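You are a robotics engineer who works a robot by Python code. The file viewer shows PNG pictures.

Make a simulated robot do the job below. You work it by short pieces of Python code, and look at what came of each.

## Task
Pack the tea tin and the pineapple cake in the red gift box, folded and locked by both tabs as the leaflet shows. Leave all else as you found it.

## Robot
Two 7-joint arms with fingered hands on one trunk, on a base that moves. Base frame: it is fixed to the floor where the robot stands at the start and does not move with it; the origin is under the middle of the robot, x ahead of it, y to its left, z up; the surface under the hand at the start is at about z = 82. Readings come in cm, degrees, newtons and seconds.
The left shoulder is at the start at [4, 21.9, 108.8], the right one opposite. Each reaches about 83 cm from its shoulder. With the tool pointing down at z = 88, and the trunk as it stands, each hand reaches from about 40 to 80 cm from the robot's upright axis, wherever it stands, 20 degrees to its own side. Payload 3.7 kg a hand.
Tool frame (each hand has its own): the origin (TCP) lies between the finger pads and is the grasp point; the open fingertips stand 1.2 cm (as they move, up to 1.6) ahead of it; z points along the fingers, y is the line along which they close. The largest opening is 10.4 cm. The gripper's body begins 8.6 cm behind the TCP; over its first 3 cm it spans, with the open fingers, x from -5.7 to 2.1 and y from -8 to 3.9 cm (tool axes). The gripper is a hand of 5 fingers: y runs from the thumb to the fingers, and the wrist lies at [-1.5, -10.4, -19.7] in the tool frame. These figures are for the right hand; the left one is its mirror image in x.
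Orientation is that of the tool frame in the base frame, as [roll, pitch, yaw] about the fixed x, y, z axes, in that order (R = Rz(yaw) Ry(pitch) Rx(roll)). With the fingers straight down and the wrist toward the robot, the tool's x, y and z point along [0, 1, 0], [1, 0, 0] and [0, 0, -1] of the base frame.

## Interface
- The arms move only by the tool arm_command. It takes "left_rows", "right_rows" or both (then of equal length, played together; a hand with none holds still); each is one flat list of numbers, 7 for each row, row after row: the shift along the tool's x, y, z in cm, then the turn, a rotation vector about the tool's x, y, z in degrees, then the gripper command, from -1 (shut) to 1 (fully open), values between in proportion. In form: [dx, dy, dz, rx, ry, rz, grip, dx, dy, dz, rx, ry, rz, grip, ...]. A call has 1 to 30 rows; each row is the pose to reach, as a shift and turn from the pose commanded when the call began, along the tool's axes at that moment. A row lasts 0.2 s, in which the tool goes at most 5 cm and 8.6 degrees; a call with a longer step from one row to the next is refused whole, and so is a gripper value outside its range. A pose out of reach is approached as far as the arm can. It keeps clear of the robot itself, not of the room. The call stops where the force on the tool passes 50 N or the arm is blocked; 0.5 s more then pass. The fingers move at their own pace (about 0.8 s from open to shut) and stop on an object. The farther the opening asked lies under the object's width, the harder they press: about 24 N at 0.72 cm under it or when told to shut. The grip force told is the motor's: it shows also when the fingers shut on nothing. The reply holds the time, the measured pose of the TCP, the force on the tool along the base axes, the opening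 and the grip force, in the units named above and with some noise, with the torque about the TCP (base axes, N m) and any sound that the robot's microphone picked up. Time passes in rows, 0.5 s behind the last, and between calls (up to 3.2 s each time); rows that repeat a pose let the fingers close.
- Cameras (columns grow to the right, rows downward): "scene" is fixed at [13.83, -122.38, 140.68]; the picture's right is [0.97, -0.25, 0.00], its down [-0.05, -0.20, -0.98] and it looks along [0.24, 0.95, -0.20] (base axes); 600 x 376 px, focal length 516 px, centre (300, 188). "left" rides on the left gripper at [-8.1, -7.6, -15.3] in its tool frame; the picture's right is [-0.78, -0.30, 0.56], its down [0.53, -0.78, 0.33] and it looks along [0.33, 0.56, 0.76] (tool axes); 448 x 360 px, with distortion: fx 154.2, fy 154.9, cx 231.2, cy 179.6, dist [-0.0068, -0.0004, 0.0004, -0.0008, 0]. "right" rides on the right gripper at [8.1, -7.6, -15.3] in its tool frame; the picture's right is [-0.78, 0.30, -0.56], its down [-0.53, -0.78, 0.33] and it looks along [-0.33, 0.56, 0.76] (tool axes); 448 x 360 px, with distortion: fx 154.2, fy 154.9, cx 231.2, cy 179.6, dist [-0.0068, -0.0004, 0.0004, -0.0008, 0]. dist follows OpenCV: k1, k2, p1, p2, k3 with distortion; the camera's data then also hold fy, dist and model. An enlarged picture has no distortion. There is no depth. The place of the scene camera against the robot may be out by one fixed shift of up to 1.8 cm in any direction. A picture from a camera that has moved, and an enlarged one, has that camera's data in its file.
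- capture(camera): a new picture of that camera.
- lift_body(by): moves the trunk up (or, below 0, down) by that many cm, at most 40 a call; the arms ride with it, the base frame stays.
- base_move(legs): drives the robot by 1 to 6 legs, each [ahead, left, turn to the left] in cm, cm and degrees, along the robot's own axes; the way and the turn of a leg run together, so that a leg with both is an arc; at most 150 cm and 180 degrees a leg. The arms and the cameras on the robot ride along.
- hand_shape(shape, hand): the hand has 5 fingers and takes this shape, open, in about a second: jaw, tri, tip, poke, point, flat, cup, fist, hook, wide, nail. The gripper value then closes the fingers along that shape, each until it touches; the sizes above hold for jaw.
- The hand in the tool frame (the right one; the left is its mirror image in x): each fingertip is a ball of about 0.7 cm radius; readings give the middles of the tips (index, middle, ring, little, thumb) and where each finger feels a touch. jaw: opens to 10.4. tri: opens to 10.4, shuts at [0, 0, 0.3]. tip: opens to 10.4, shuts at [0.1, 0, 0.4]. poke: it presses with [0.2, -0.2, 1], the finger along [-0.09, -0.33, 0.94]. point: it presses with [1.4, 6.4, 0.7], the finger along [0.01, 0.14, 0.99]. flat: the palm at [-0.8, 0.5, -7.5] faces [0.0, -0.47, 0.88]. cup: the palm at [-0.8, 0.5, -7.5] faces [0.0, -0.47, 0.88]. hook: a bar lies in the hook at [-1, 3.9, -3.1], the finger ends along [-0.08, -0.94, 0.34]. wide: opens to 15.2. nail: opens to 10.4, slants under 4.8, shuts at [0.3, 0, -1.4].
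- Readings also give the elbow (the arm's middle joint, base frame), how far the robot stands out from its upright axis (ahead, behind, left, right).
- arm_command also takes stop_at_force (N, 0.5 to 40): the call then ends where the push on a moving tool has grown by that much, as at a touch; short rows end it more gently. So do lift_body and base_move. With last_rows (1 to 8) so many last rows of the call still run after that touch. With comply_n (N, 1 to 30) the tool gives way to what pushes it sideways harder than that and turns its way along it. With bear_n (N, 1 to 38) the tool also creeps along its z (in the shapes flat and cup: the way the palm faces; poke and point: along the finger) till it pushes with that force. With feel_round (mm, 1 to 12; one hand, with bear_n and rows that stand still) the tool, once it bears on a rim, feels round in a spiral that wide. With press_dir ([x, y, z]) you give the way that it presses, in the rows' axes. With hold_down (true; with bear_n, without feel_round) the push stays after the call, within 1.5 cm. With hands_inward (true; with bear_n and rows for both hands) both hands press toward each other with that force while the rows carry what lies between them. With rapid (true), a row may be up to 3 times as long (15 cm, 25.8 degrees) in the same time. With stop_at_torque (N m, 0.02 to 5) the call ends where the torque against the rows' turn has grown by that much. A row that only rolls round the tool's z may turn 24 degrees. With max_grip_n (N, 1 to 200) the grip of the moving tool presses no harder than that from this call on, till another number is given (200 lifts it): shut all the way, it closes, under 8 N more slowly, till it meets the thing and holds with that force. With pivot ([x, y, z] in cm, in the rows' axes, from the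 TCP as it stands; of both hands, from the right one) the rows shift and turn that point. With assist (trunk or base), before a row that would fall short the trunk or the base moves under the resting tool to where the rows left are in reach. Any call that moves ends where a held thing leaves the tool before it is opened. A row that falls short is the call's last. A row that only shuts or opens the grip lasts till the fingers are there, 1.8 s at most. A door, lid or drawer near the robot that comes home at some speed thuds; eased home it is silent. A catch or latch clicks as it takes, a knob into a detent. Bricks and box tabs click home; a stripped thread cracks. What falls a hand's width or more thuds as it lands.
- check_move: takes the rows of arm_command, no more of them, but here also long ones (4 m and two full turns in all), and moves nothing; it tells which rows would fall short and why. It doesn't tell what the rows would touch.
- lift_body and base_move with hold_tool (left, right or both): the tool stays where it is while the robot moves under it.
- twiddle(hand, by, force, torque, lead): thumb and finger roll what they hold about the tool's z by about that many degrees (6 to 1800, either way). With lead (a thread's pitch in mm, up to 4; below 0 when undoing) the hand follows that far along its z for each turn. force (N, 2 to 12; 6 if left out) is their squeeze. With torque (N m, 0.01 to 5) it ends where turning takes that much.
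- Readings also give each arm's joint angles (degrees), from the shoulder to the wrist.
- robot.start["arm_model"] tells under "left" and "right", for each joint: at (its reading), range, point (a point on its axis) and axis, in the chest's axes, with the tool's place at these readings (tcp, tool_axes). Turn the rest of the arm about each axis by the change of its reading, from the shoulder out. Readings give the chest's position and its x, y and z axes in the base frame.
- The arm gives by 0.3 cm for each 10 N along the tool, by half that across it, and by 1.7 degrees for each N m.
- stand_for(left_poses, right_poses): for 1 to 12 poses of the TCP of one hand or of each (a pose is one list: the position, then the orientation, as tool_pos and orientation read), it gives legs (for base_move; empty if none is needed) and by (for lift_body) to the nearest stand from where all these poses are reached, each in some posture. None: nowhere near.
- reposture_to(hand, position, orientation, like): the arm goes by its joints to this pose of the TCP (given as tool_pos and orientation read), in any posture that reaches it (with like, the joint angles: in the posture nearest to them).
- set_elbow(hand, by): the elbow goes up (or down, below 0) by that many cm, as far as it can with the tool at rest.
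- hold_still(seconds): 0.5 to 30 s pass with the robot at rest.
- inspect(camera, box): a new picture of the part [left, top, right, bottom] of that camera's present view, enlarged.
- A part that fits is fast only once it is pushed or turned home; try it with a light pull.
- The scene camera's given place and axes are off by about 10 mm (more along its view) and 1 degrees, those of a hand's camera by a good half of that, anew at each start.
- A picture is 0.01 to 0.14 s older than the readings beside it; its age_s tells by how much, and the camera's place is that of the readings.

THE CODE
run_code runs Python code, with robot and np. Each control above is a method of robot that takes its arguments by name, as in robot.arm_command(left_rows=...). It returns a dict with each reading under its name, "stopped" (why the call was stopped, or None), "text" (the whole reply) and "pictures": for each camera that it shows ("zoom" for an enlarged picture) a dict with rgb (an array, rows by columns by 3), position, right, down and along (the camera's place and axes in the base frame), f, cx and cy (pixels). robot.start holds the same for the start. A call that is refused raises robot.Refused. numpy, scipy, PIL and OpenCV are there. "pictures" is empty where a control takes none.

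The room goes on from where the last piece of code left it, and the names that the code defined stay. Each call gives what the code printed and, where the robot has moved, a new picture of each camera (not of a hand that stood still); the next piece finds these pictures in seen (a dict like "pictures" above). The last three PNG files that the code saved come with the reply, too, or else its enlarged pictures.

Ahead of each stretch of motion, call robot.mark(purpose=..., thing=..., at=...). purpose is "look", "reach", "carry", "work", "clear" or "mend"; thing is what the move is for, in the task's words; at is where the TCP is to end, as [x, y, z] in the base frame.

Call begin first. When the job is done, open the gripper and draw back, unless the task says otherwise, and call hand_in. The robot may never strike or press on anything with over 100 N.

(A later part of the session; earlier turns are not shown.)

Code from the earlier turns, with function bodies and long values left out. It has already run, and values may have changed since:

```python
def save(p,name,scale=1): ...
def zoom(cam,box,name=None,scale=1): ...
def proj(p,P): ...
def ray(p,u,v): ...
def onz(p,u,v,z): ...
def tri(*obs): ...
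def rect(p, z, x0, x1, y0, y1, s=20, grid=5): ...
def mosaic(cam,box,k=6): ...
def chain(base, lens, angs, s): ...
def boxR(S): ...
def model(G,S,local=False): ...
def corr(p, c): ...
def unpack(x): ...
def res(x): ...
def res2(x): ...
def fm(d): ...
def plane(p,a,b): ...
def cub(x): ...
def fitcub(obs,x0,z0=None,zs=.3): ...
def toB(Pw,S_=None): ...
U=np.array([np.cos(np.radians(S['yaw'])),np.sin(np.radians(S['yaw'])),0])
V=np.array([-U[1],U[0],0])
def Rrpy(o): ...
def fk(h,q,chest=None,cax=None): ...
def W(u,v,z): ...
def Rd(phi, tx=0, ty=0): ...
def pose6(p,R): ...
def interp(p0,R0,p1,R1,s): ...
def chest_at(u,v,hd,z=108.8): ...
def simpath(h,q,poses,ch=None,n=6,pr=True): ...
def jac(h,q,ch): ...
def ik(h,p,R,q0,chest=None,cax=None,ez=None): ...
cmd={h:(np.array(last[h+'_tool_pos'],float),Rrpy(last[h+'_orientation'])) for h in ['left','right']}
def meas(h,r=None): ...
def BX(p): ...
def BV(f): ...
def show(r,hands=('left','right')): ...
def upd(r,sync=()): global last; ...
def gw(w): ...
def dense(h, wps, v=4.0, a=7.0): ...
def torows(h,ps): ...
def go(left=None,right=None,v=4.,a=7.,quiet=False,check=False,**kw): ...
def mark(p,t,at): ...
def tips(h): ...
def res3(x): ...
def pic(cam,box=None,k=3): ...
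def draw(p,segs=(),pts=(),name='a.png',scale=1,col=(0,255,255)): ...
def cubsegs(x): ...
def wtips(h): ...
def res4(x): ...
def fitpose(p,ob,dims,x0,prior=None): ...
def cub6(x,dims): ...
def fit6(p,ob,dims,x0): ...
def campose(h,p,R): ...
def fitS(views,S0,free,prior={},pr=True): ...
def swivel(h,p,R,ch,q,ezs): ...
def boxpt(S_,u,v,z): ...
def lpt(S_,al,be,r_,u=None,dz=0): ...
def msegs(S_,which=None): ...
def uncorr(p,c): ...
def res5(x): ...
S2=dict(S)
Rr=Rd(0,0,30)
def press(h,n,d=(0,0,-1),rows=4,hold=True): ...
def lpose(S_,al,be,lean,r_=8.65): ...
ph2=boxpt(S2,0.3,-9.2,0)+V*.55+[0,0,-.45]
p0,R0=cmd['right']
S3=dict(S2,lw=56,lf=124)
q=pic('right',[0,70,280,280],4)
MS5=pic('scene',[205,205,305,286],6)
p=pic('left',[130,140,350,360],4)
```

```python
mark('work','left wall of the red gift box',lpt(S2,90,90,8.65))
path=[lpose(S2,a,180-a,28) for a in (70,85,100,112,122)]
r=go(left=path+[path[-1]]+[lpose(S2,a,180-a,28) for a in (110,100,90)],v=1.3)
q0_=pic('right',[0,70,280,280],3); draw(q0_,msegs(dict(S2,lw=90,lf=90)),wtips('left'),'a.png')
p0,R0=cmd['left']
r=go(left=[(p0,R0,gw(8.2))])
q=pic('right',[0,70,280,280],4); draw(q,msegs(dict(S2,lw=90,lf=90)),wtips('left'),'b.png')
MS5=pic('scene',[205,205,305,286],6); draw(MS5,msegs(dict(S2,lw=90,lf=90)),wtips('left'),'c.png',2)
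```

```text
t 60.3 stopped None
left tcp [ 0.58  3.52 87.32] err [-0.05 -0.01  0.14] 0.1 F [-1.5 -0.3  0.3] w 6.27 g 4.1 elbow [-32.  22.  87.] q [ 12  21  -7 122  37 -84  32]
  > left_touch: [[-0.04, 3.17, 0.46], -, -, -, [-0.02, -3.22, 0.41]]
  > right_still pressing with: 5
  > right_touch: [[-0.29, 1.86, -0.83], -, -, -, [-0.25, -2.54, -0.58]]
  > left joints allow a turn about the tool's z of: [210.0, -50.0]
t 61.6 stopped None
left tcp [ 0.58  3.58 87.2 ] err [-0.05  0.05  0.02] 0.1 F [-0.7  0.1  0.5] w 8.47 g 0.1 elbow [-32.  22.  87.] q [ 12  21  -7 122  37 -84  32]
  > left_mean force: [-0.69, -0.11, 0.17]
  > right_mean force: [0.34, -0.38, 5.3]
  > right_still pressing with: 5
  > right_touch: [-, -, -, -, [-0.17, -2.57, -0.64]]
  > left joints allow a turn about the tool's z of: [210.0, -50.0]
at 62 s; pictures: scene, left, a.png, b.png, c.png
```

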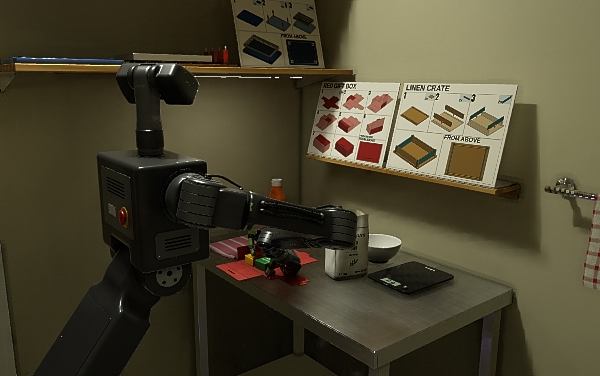

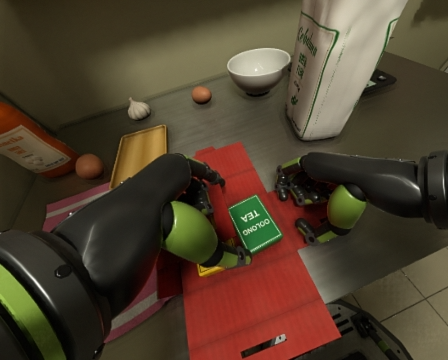

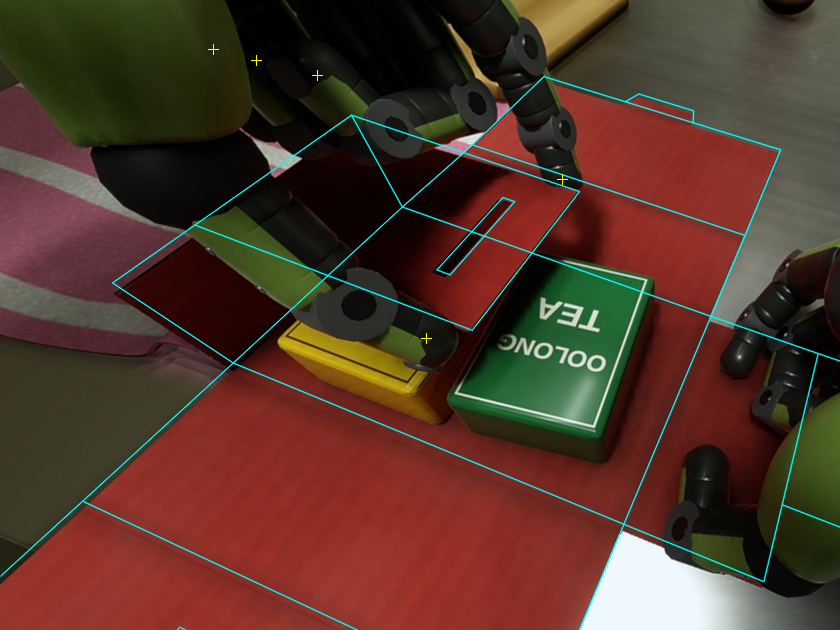

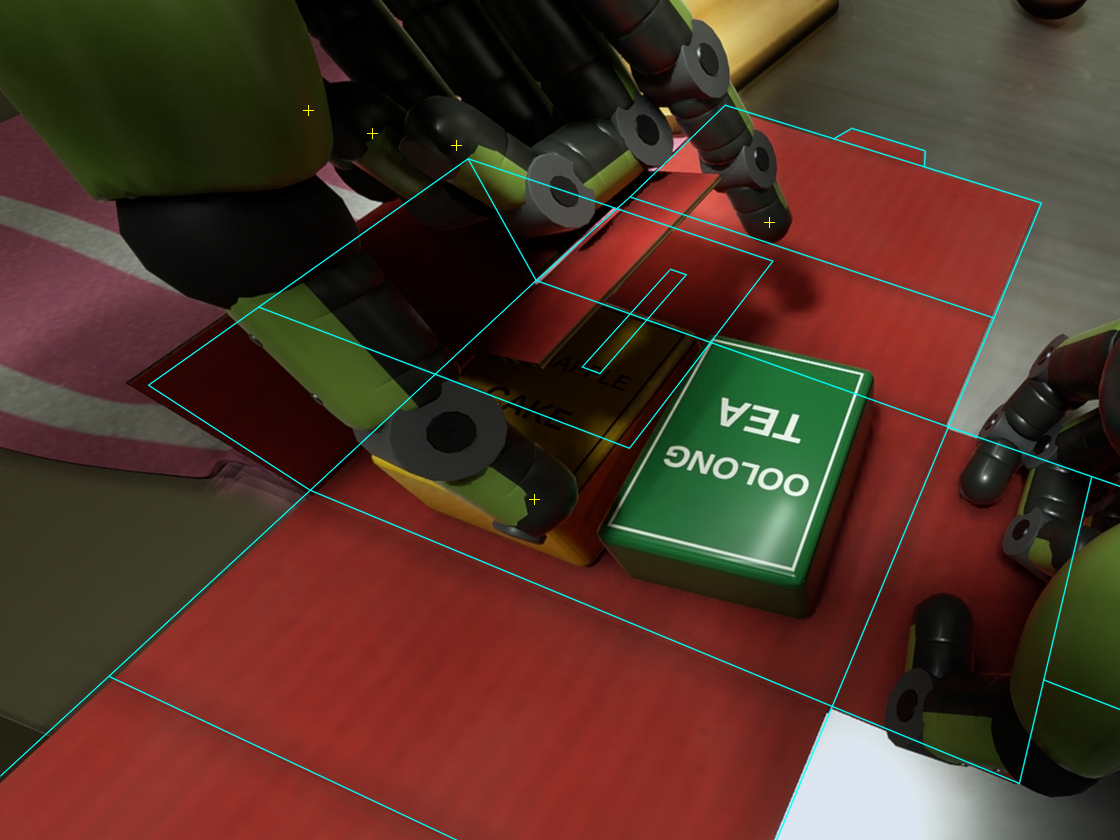

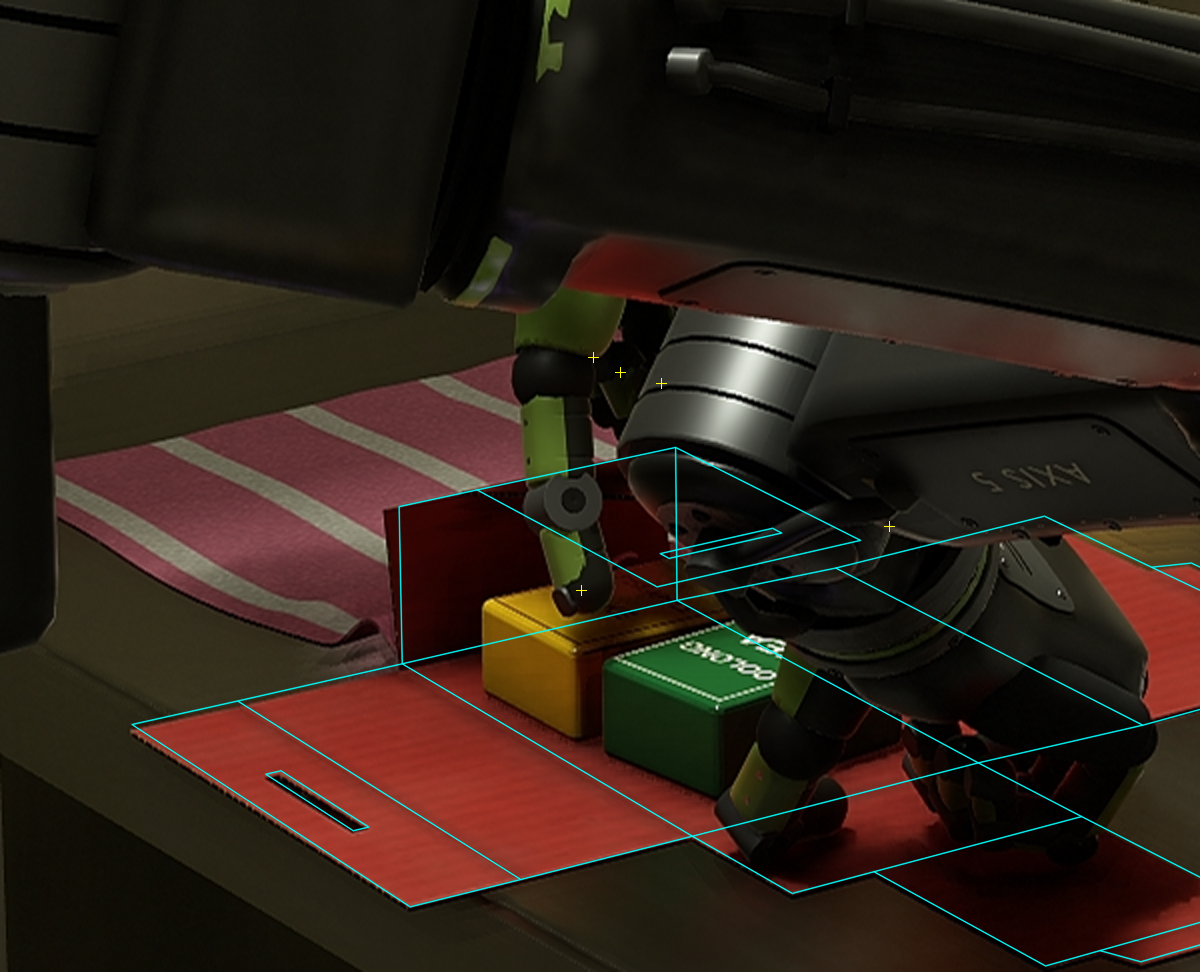

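```python
Rl=Rd(-2,0,-28)
mark('mend','towel caught on the red gift box',W(3,19,89))
go(left=[(W(0.6,3.8,92),Rl),(W(1,6,97),Rl),(W(2,13,98),Rl),(W(3,18.5,95),Rl,gw(3)),(W(3,20,90),Rl)],v=4)
p=pic('left',[170,100,400,330],5); save(p,'a.png')
q=pic('right',[0,40,280,280],4); draw(q,msegs(dict(S2,lw=80,lf=60)),wtips('left'),'b.png')
MS5=pic('scene',[205,205,305,286],6); draw(MS5,msegs(dict(S2,lw=80,lf=60)),wtips('left'),'c.png',2)
```

```text
t 64.7 stopped None
left tcp [ 2.98 19.96 89.85] err [-0.02 -0.04 -0.15] 0.1 F [-0.3  0.3 -0.1] w 2.91 g 0.1 elbow [-32.  29.  91.] q [ 14  32  14 108  58 -87  13]
  > right_still pressing with: 5
  > right_touch: [-, -, -, -, [-0.4, -2.52, -0.75]]
  > left joints allow a turn about the tool's z of: [170.0, -160.0]
at 65 s; pictures: scene, left, a.png, b.png, c.png
```

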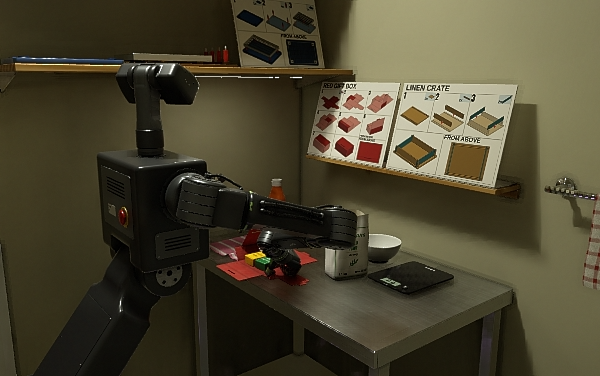

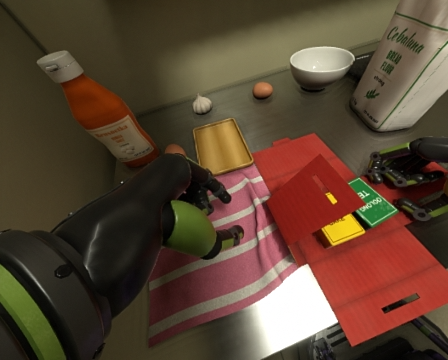

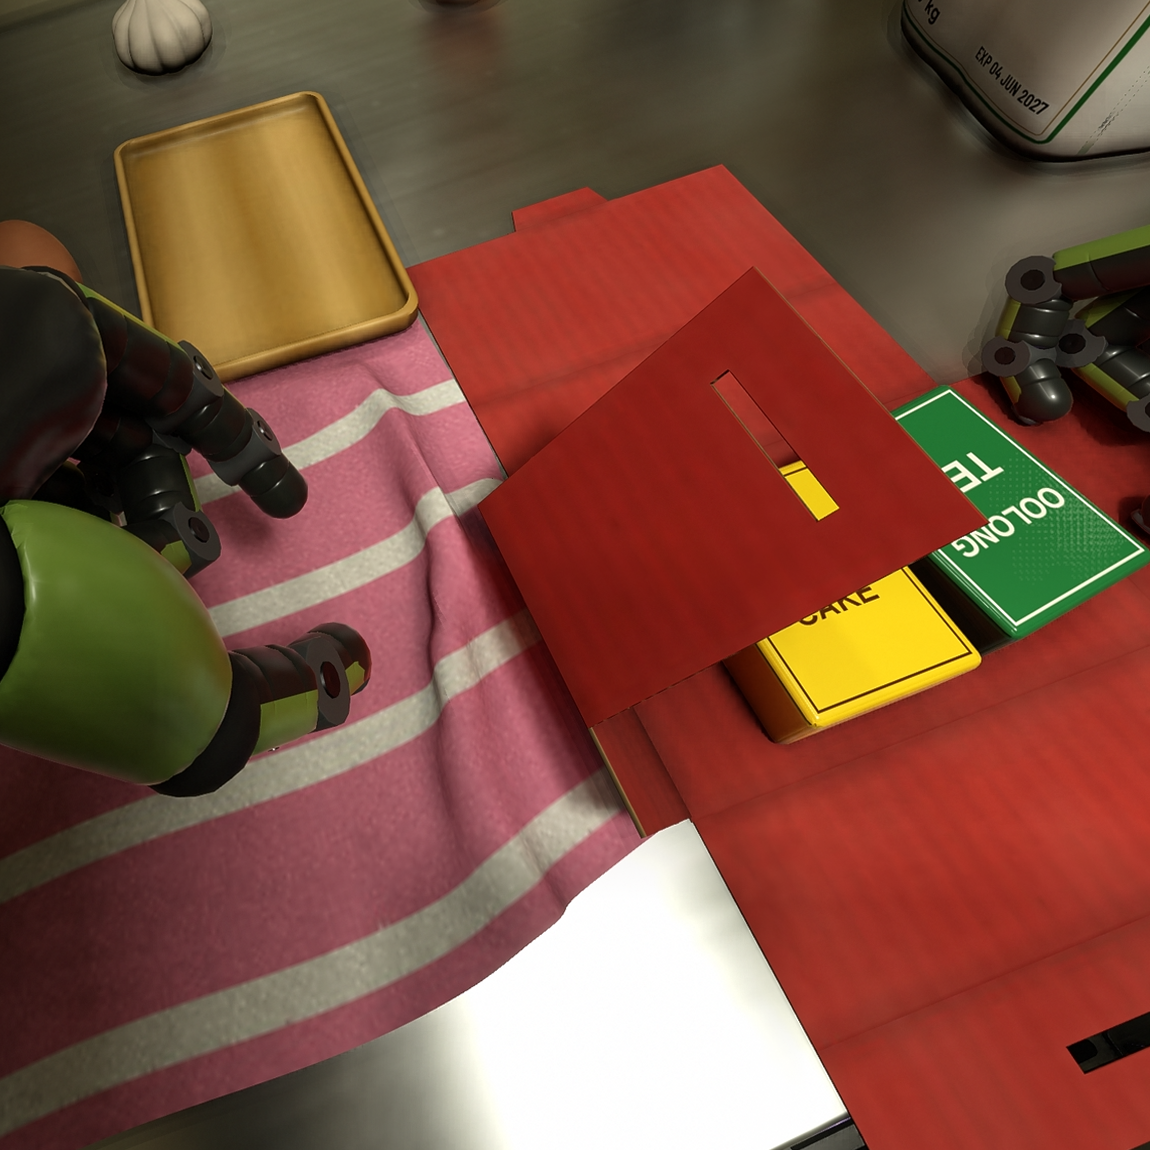

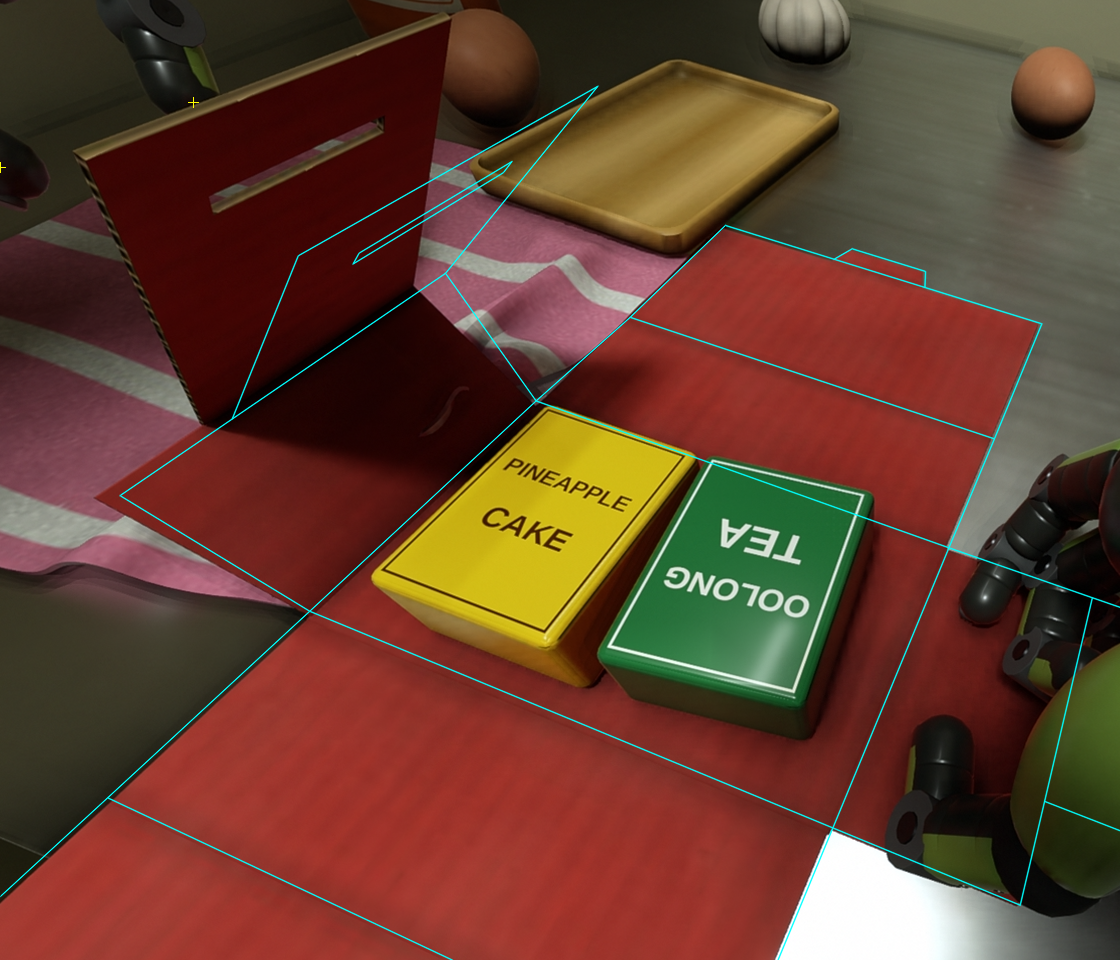

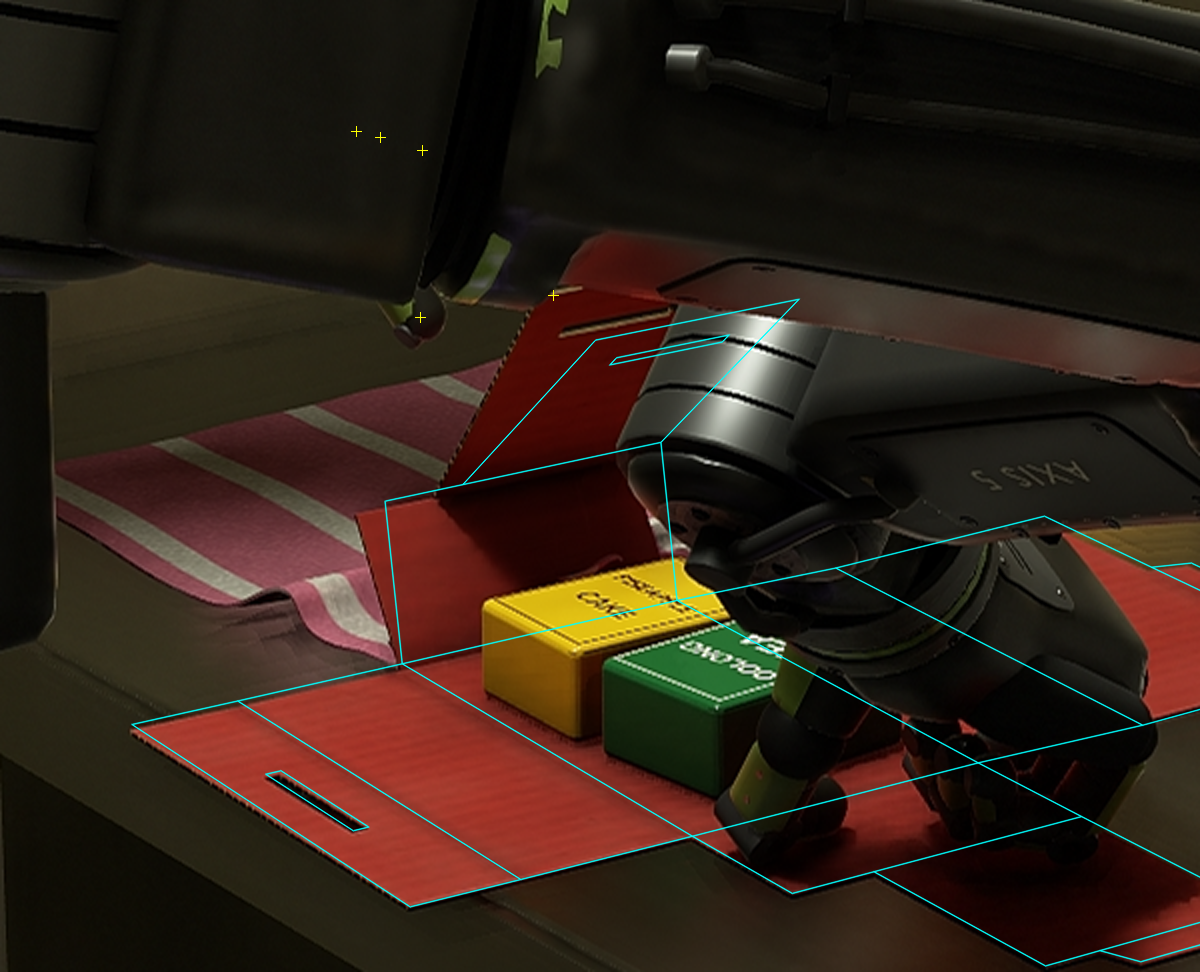

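```python
S3=fitS([(q,dict(LWF=(94,498),LWN=(203,426),LWB=(416,288),LFF=(84,165),LFB=(452,20),FFL=(309,611),FBL=(536,401),FBR=(946,549),FFR=(832,830),LidR=(1041,324)),2)],S2,['x','y','yaw','lw','lf'])
Rl=Rd(-2,0,-22)
mark('mend','towel caught on the red gift box',W(2,18.3,83.4))
go(left=[(W(2,18.6,85),Rl),(W(2,18.4,83.9),Rl)],v=3,quiet=True)
press('left',7); print(tips('left').round(2))
p0,R0=cmd['right']
mark('mend','red gift box',p0-V*3.5)
r=go(right=[(p0,R0,None,2),(p0-V*3.5,R0,None,6)],bear_n=8,press_dir=[float(x) for x in R0.T@np.array([0,0,-1.])],hold_down=True); show(r,['left'])
p=pic('left',[170,100,400,330],4); save(p,'a.png')
q=pic('right',[0,40,280,280],4); save(q,'b.png')
```

```text
x=40.67 y=35.73 yaw=20.81 lw=45.24 lf=-68.53 | centre [-0.53  4.43 82.43] turn -2.7 rms 47.7 max 144.7
t 67.1 stopped None
left tcp [ 1.98 18.37 83.15] err [0. 0. 0.] 0.0 F [-0.8  1.4  7. ] w 3.27 g 0.5 elbow [-35.  27.  89.] q [  7  29   9 109  49 -79  10]
  > left_mean force: [-0.91, 0.74, 3.95]
  > left_still pressing with: 7
  > left_touch: [[0.46, 2.17, 1.1], -, -, -, [0.46, -2.43, 1.13]]
  > right_mean force: [-0.02, -0.45, 4.44]
  > right_still pressing with: 5
  > right_touch: [[-0.3, 1.85, -0.75], -, -, -, [-0.19, -2.43, -0.79]]
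  > left joints allow a turn about the tool's z of: [180.0, -70.0]
[[ 4.1  18.14 82.78]
 [ 1.71 20.98 87.19]
 [ 1.47 22.69 87.27]
 [ 1.33 24.09 87.49]
 [-0.27 18.33 82.99]]
t 69.2 stopped None
right tcp [-0.51 -7.65 81.63] err [0. 0. 0.] 0.0 F [0.1 3.5 9.3] w 2.98 g 0.0 elbow [-13. -47. 108.] q [  75   30 -110  113 -163   53  -55]
  > left_still pressing with: 7
  > left_touch: [[0.48, 1.78, 1.1], -, -, -, [0.44, -1.96, 1.07]]
  > right_still pressing with: 8
  > right_touch: [[-0.26, 1.69, -0.82], -, -, -, [-0.33, -2.53, -0.79]]
  > right joints allow a turn about the tool's z of: [330.0, 0.0]
t 69.2 stopped None
left tcp [ 1.99 18.35 83.12] err [ 0.01 -0.02 -0.03] 0.3 F [-0.3  0.6  7.5] w 2.6 g 0.5 elbow [-35.  27.  89.] q [  7  29   9 109  49 -79  10]
  > left_still pressing with: 7
  > left_touch: [[0.48, 1.78, 1.1], -, -, -, [0.44, -1.96, 1.07]]
  > right_still pressing with: 8
  > right_touch: [[-0.26, 1.69, -0.82], -, -, -, [-0.33, -2.53, -0.79]]
  > right joints allow a turn about the tool's z of: [330.0, 0.0]
at 69 s; pictures: scene, right, left, a.png, b.png
```

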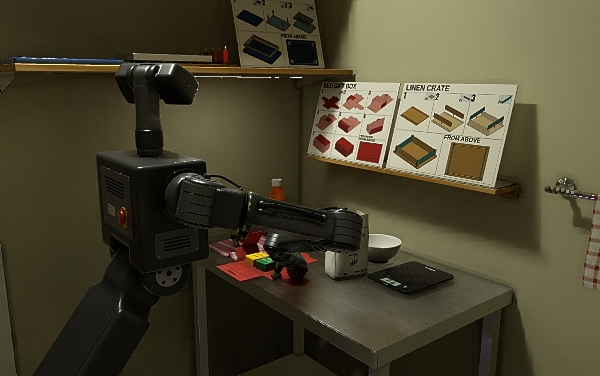

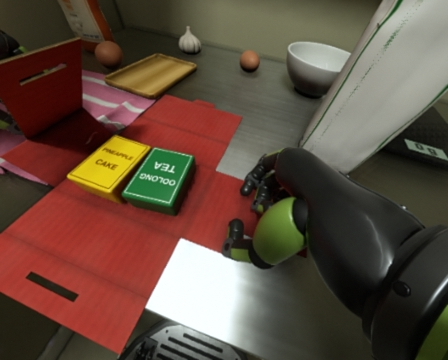

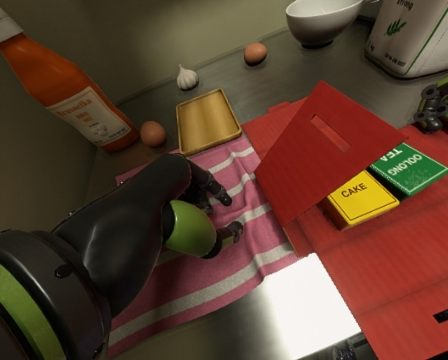

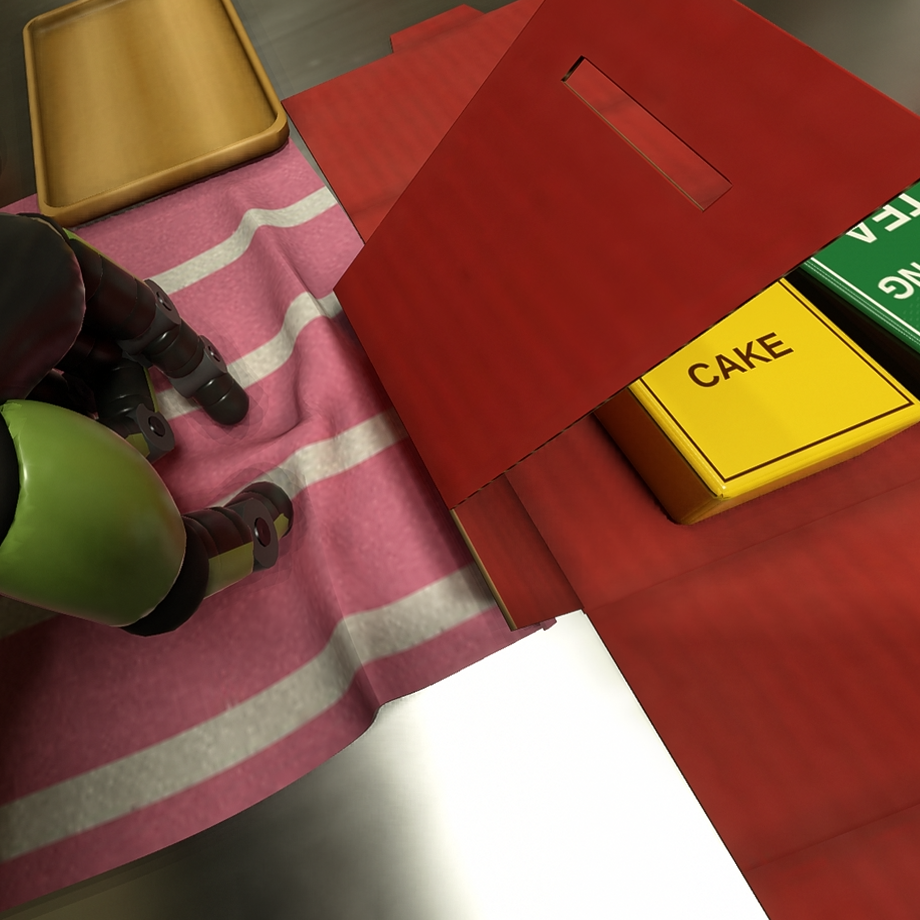

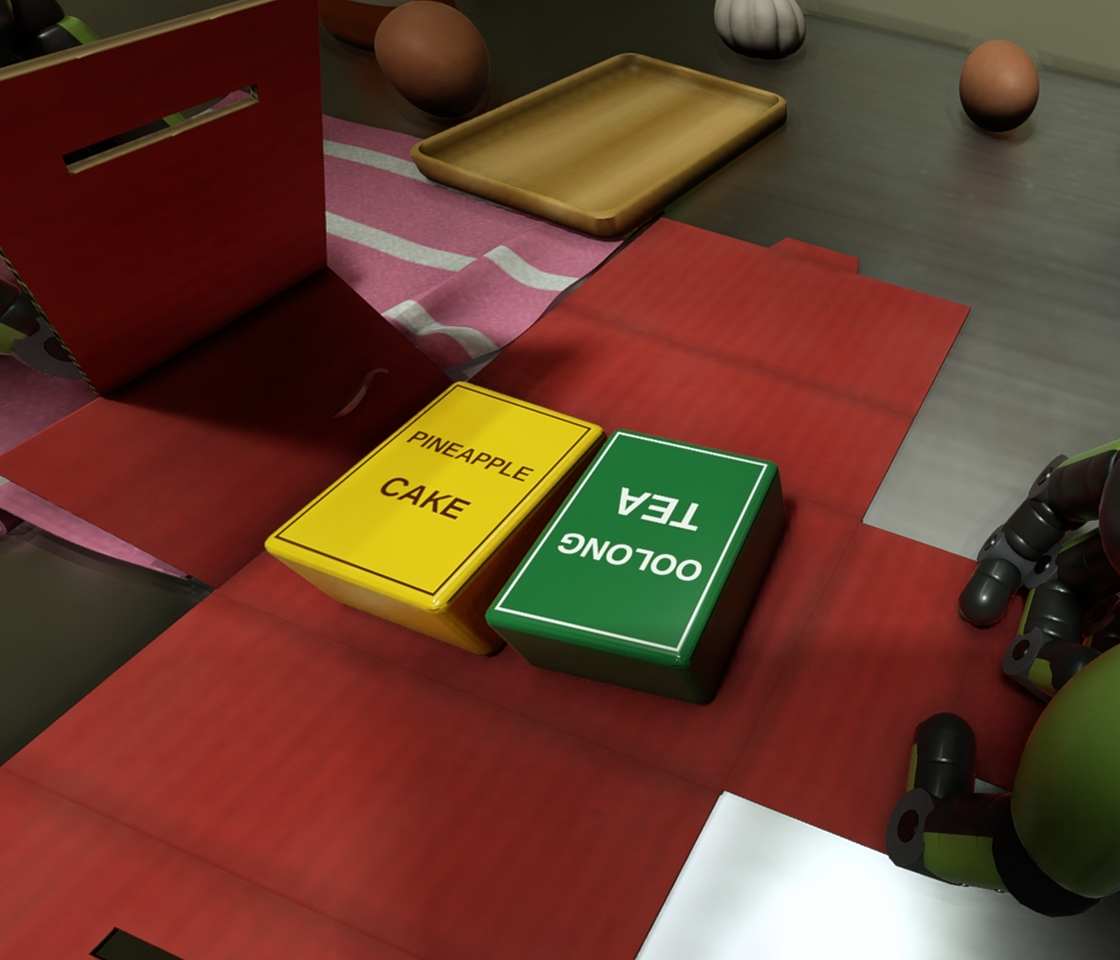

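```python
p0,R0=cmd['left']
mark('mend','towel caught on the red gift box',p0+V*3+U*1)
r=go(left=[(p0+V*3+U*1,R0,None,7)],bear_n=7,press_dir=[float(x) for x in R0.T@np.array([0,0,-1.])],hold_down=True); show(r,['right'])
p=pic('left',[170,100,400,330],4); save(p,'a.png')
q=pic('right',[0,40,280,280],4); save(q,'b.png')
```

```text
t 71.1 stopped None
left tcp [ 2.96 21.33 83.16] err [0. 0. 0.] 0.0 F [-0.5 -1.2  6.8] w 2.61 g 0.9 elbow [-34.  28.  90.] q [  8  31  11 104  52 -78   6]
  > left_still pressing with: 7
  > left_touch: [[0.52, 1.67, 1.07], -, -, -, [0.32, -2.06, 1.09]]
  > right_still pressing with: 8
  > right_touch: [[-0.24, 2.25, -0.87], -, -, -, [-0.14, -2.52, -0.82]]
  > left joints allow a turn about the tool's z of: [170.0, -70.0]
t 71.1 stopped None
right tcp [-0.39 -7.92 81.5 ] err [ 0.12 -0.27 -0.13] 0.3 F [-2.3  0.7  7. ] w 2.98 g 7.8 elbow [-13. -47. 108.] q [  75   30 -110  113 -163   53  -55]
  > left_still pressing with: 7
  > left_touch: [[0.52, 1.67, 1.07], -, -, -, [0.32, -2.06, 1.09]]
  > right_still pressing with: 8
  > right_touch: [[-0.24, 2.25, -0.87], -, -, -, [-0.14, -2.52, -0.82]]
  > left joints allow a turn about the tool's z of: [170.0, -70.0]
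at 71 s; pictures: scene, left, a.png, b.png
```

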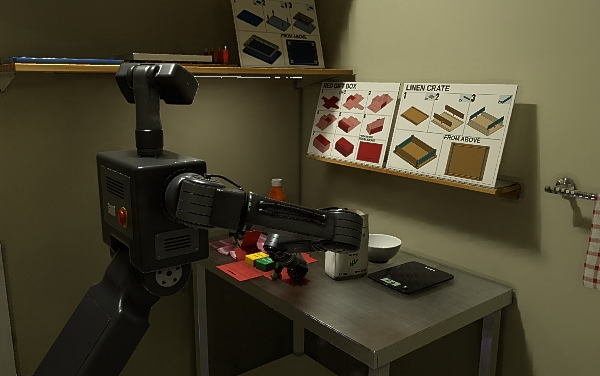

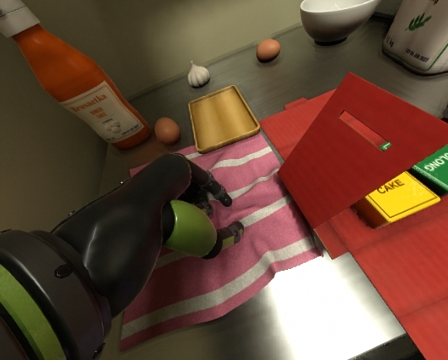

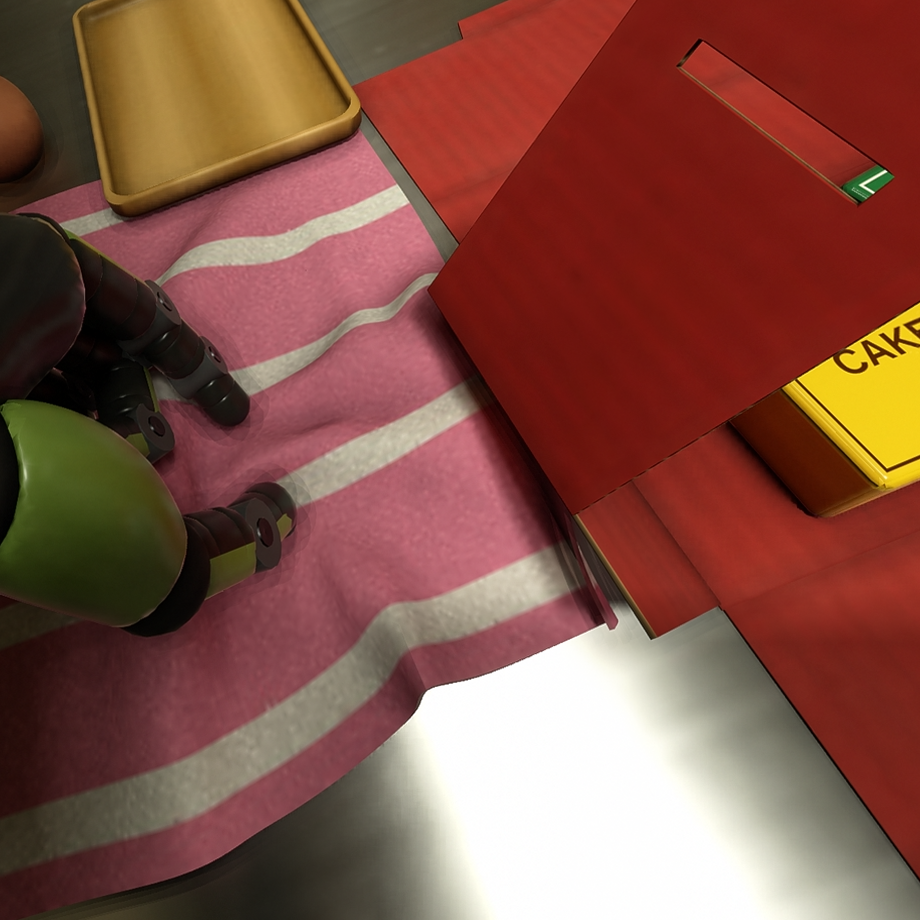

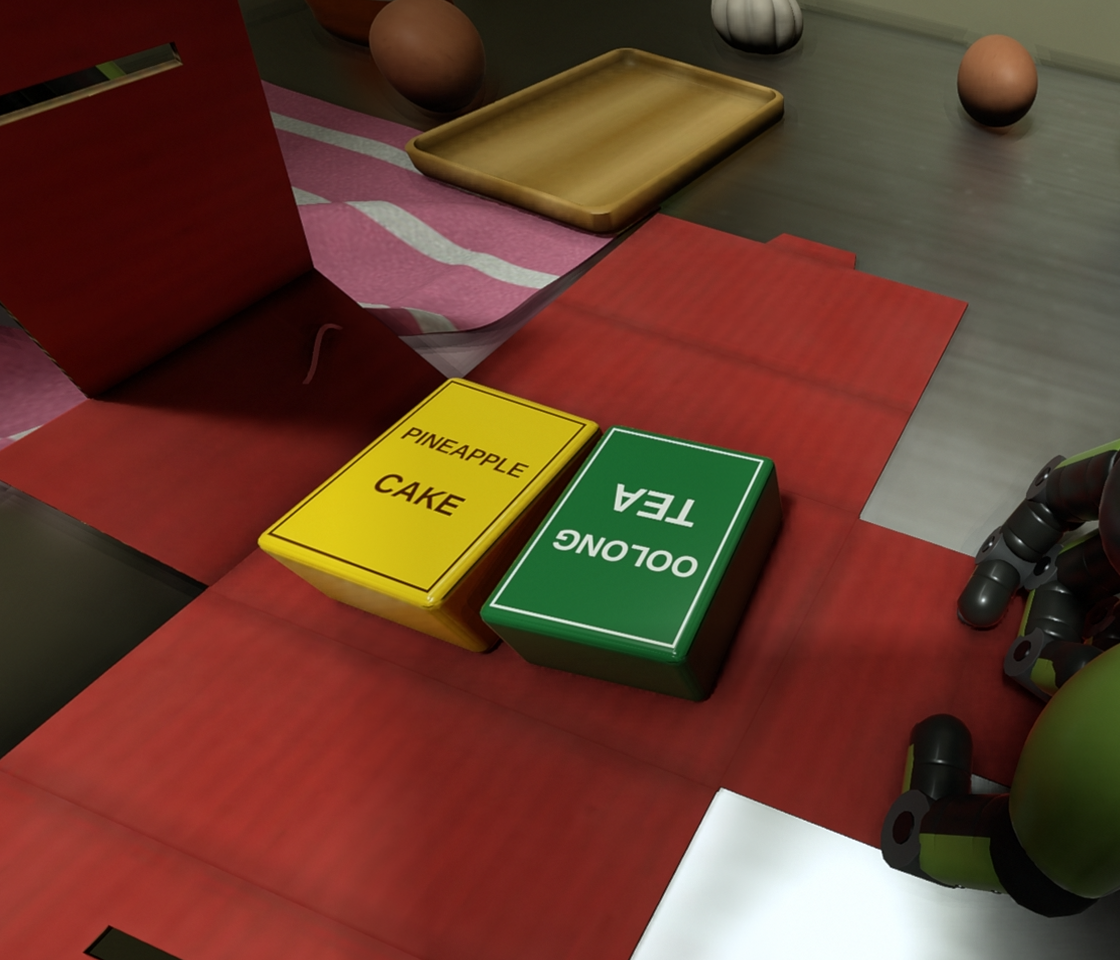

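```python
p0,R0=cmd['left']
mark('mend','towel caught on the red gift box',p0+U*4.5-V*.5)
r=go(left=[(p0+U*4.5-V*.5,R0,None,8)],bear_n=7,press_dir=[float(x) for x in R0.T@np.array([0,0,-1.])],hold_down=True)
p=pic('left',[130,100,400,360],4); save(p,'a.png')
q=pic('right',[0,40,280,280],4); save(q,'b.png')
```

```text
t 73.1 stopped None
left tcp [ 7.34 20.88 83.24] err [0. 0. 0.] 0.0 F [-4.   0.3  8. ] w 2.65 g 0.2 elbow [-30.  28.  91.] q [ 18  30   6  94  50 -77   5]
  > left_still pressing with: 7
  > left_touch: [[0.56, 1.83, 1.08], -, -, -, [0.29, -2.48, 1.1]]
  > right_still pressing with: 8
  > right_touch: [[-0.33, 2.32, -0.96], -, -, -, [-0.16, -2.22, -0.91]]
  > left joints allow a turn about the tool's z of: [100.0, -80.0]
at 73 s; pictures: scene, left, a.png, b.png
```

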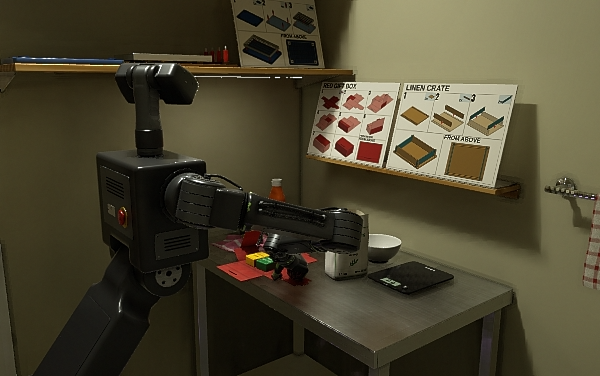

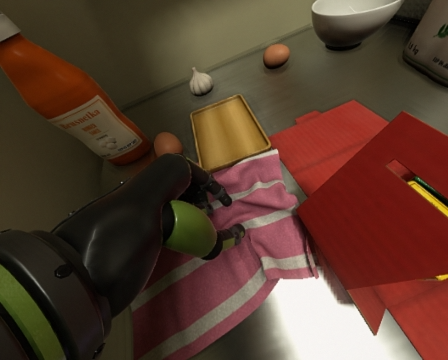

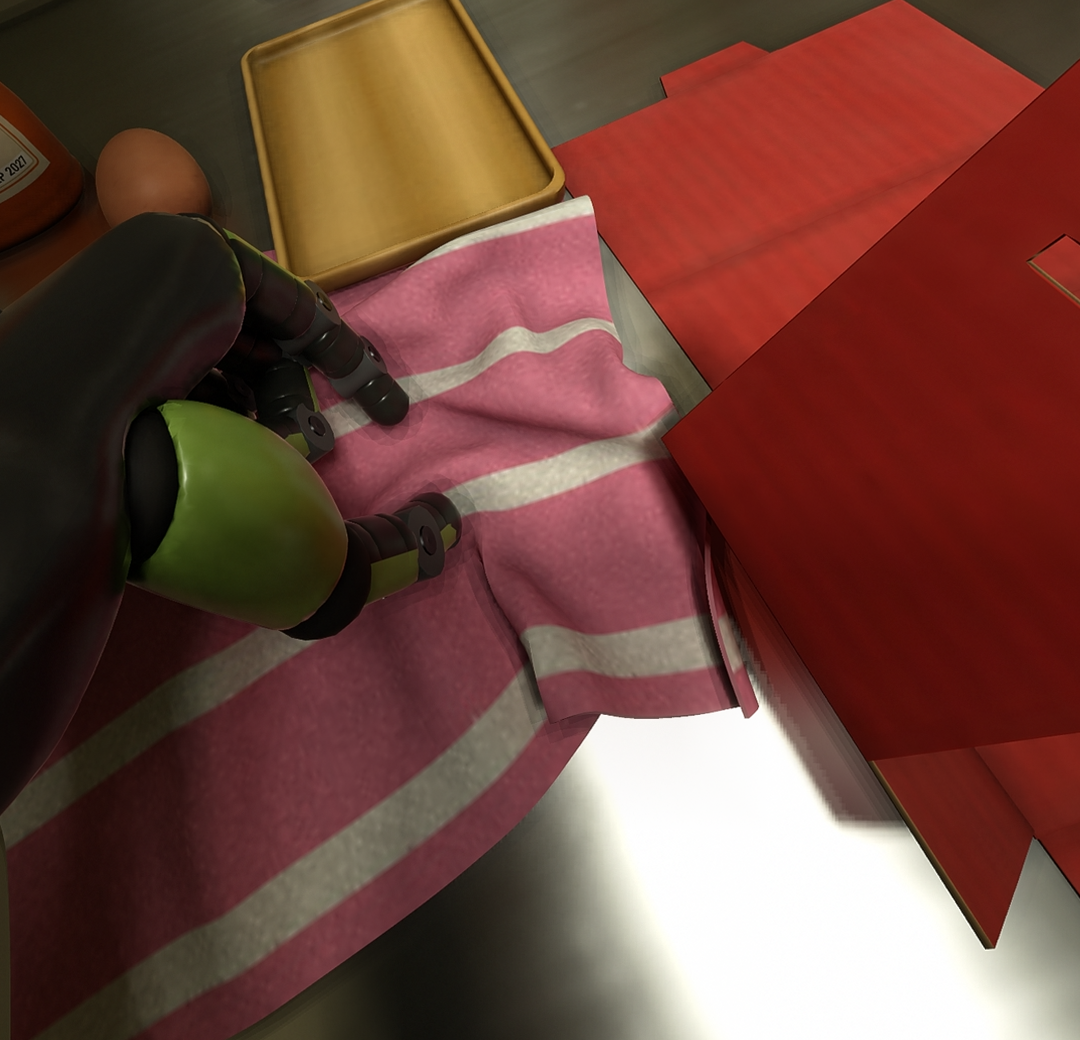

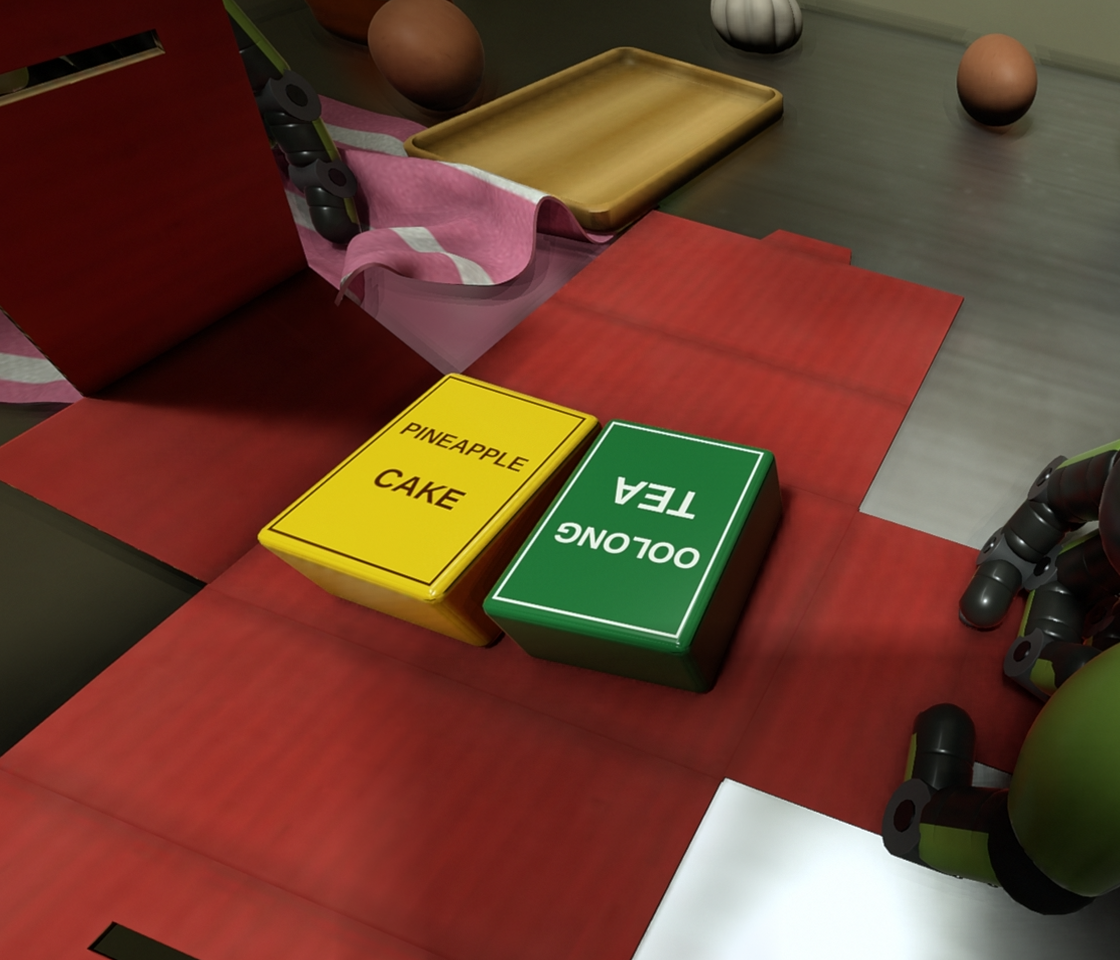

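```python
p0,R0=cmd['left']
mark('mend','towel caught on the red gift box',p0+U*1.5+V*1.2)
r=go(left=[(p0+U*1.5+V*1.2,R0,None,4)],bear_n=7,press_dir=[float(x) for x in R0.T@np.array([0,0,-1.])],hold_down=True)
p=pic('left',[130,100,400,360],4); save(p,'a.png')
q=pic('right',[0,40,280,280],4); save(q,'b.png')
```

```text
t 74.5 stopped None
left tcp [ 8.91 21.89 83.13] err [0. 0. 0.] 0.0 F [-2.2 -1.2  7.6] w 2.63 g 0.5 elbow [-29.  28.  91.] q [ 21  31   5  89  51 -76   2]
  > left_still pressing with: 7
  > left_touch: [[0.53, 1.71, 1.1], -, -, -, [0.35, -2.37, 1.1]]
  > right_still pressing with: 8
  > right_touch: [[-0.28, 2.33, -0.97], -, -, -, [-0.09, -2.13, -0.9]]
  > left joints allow a turn about the tool's z of: [90.0, -150.0]
at 75 s; pictures: scene, left, a.png, b.png
```

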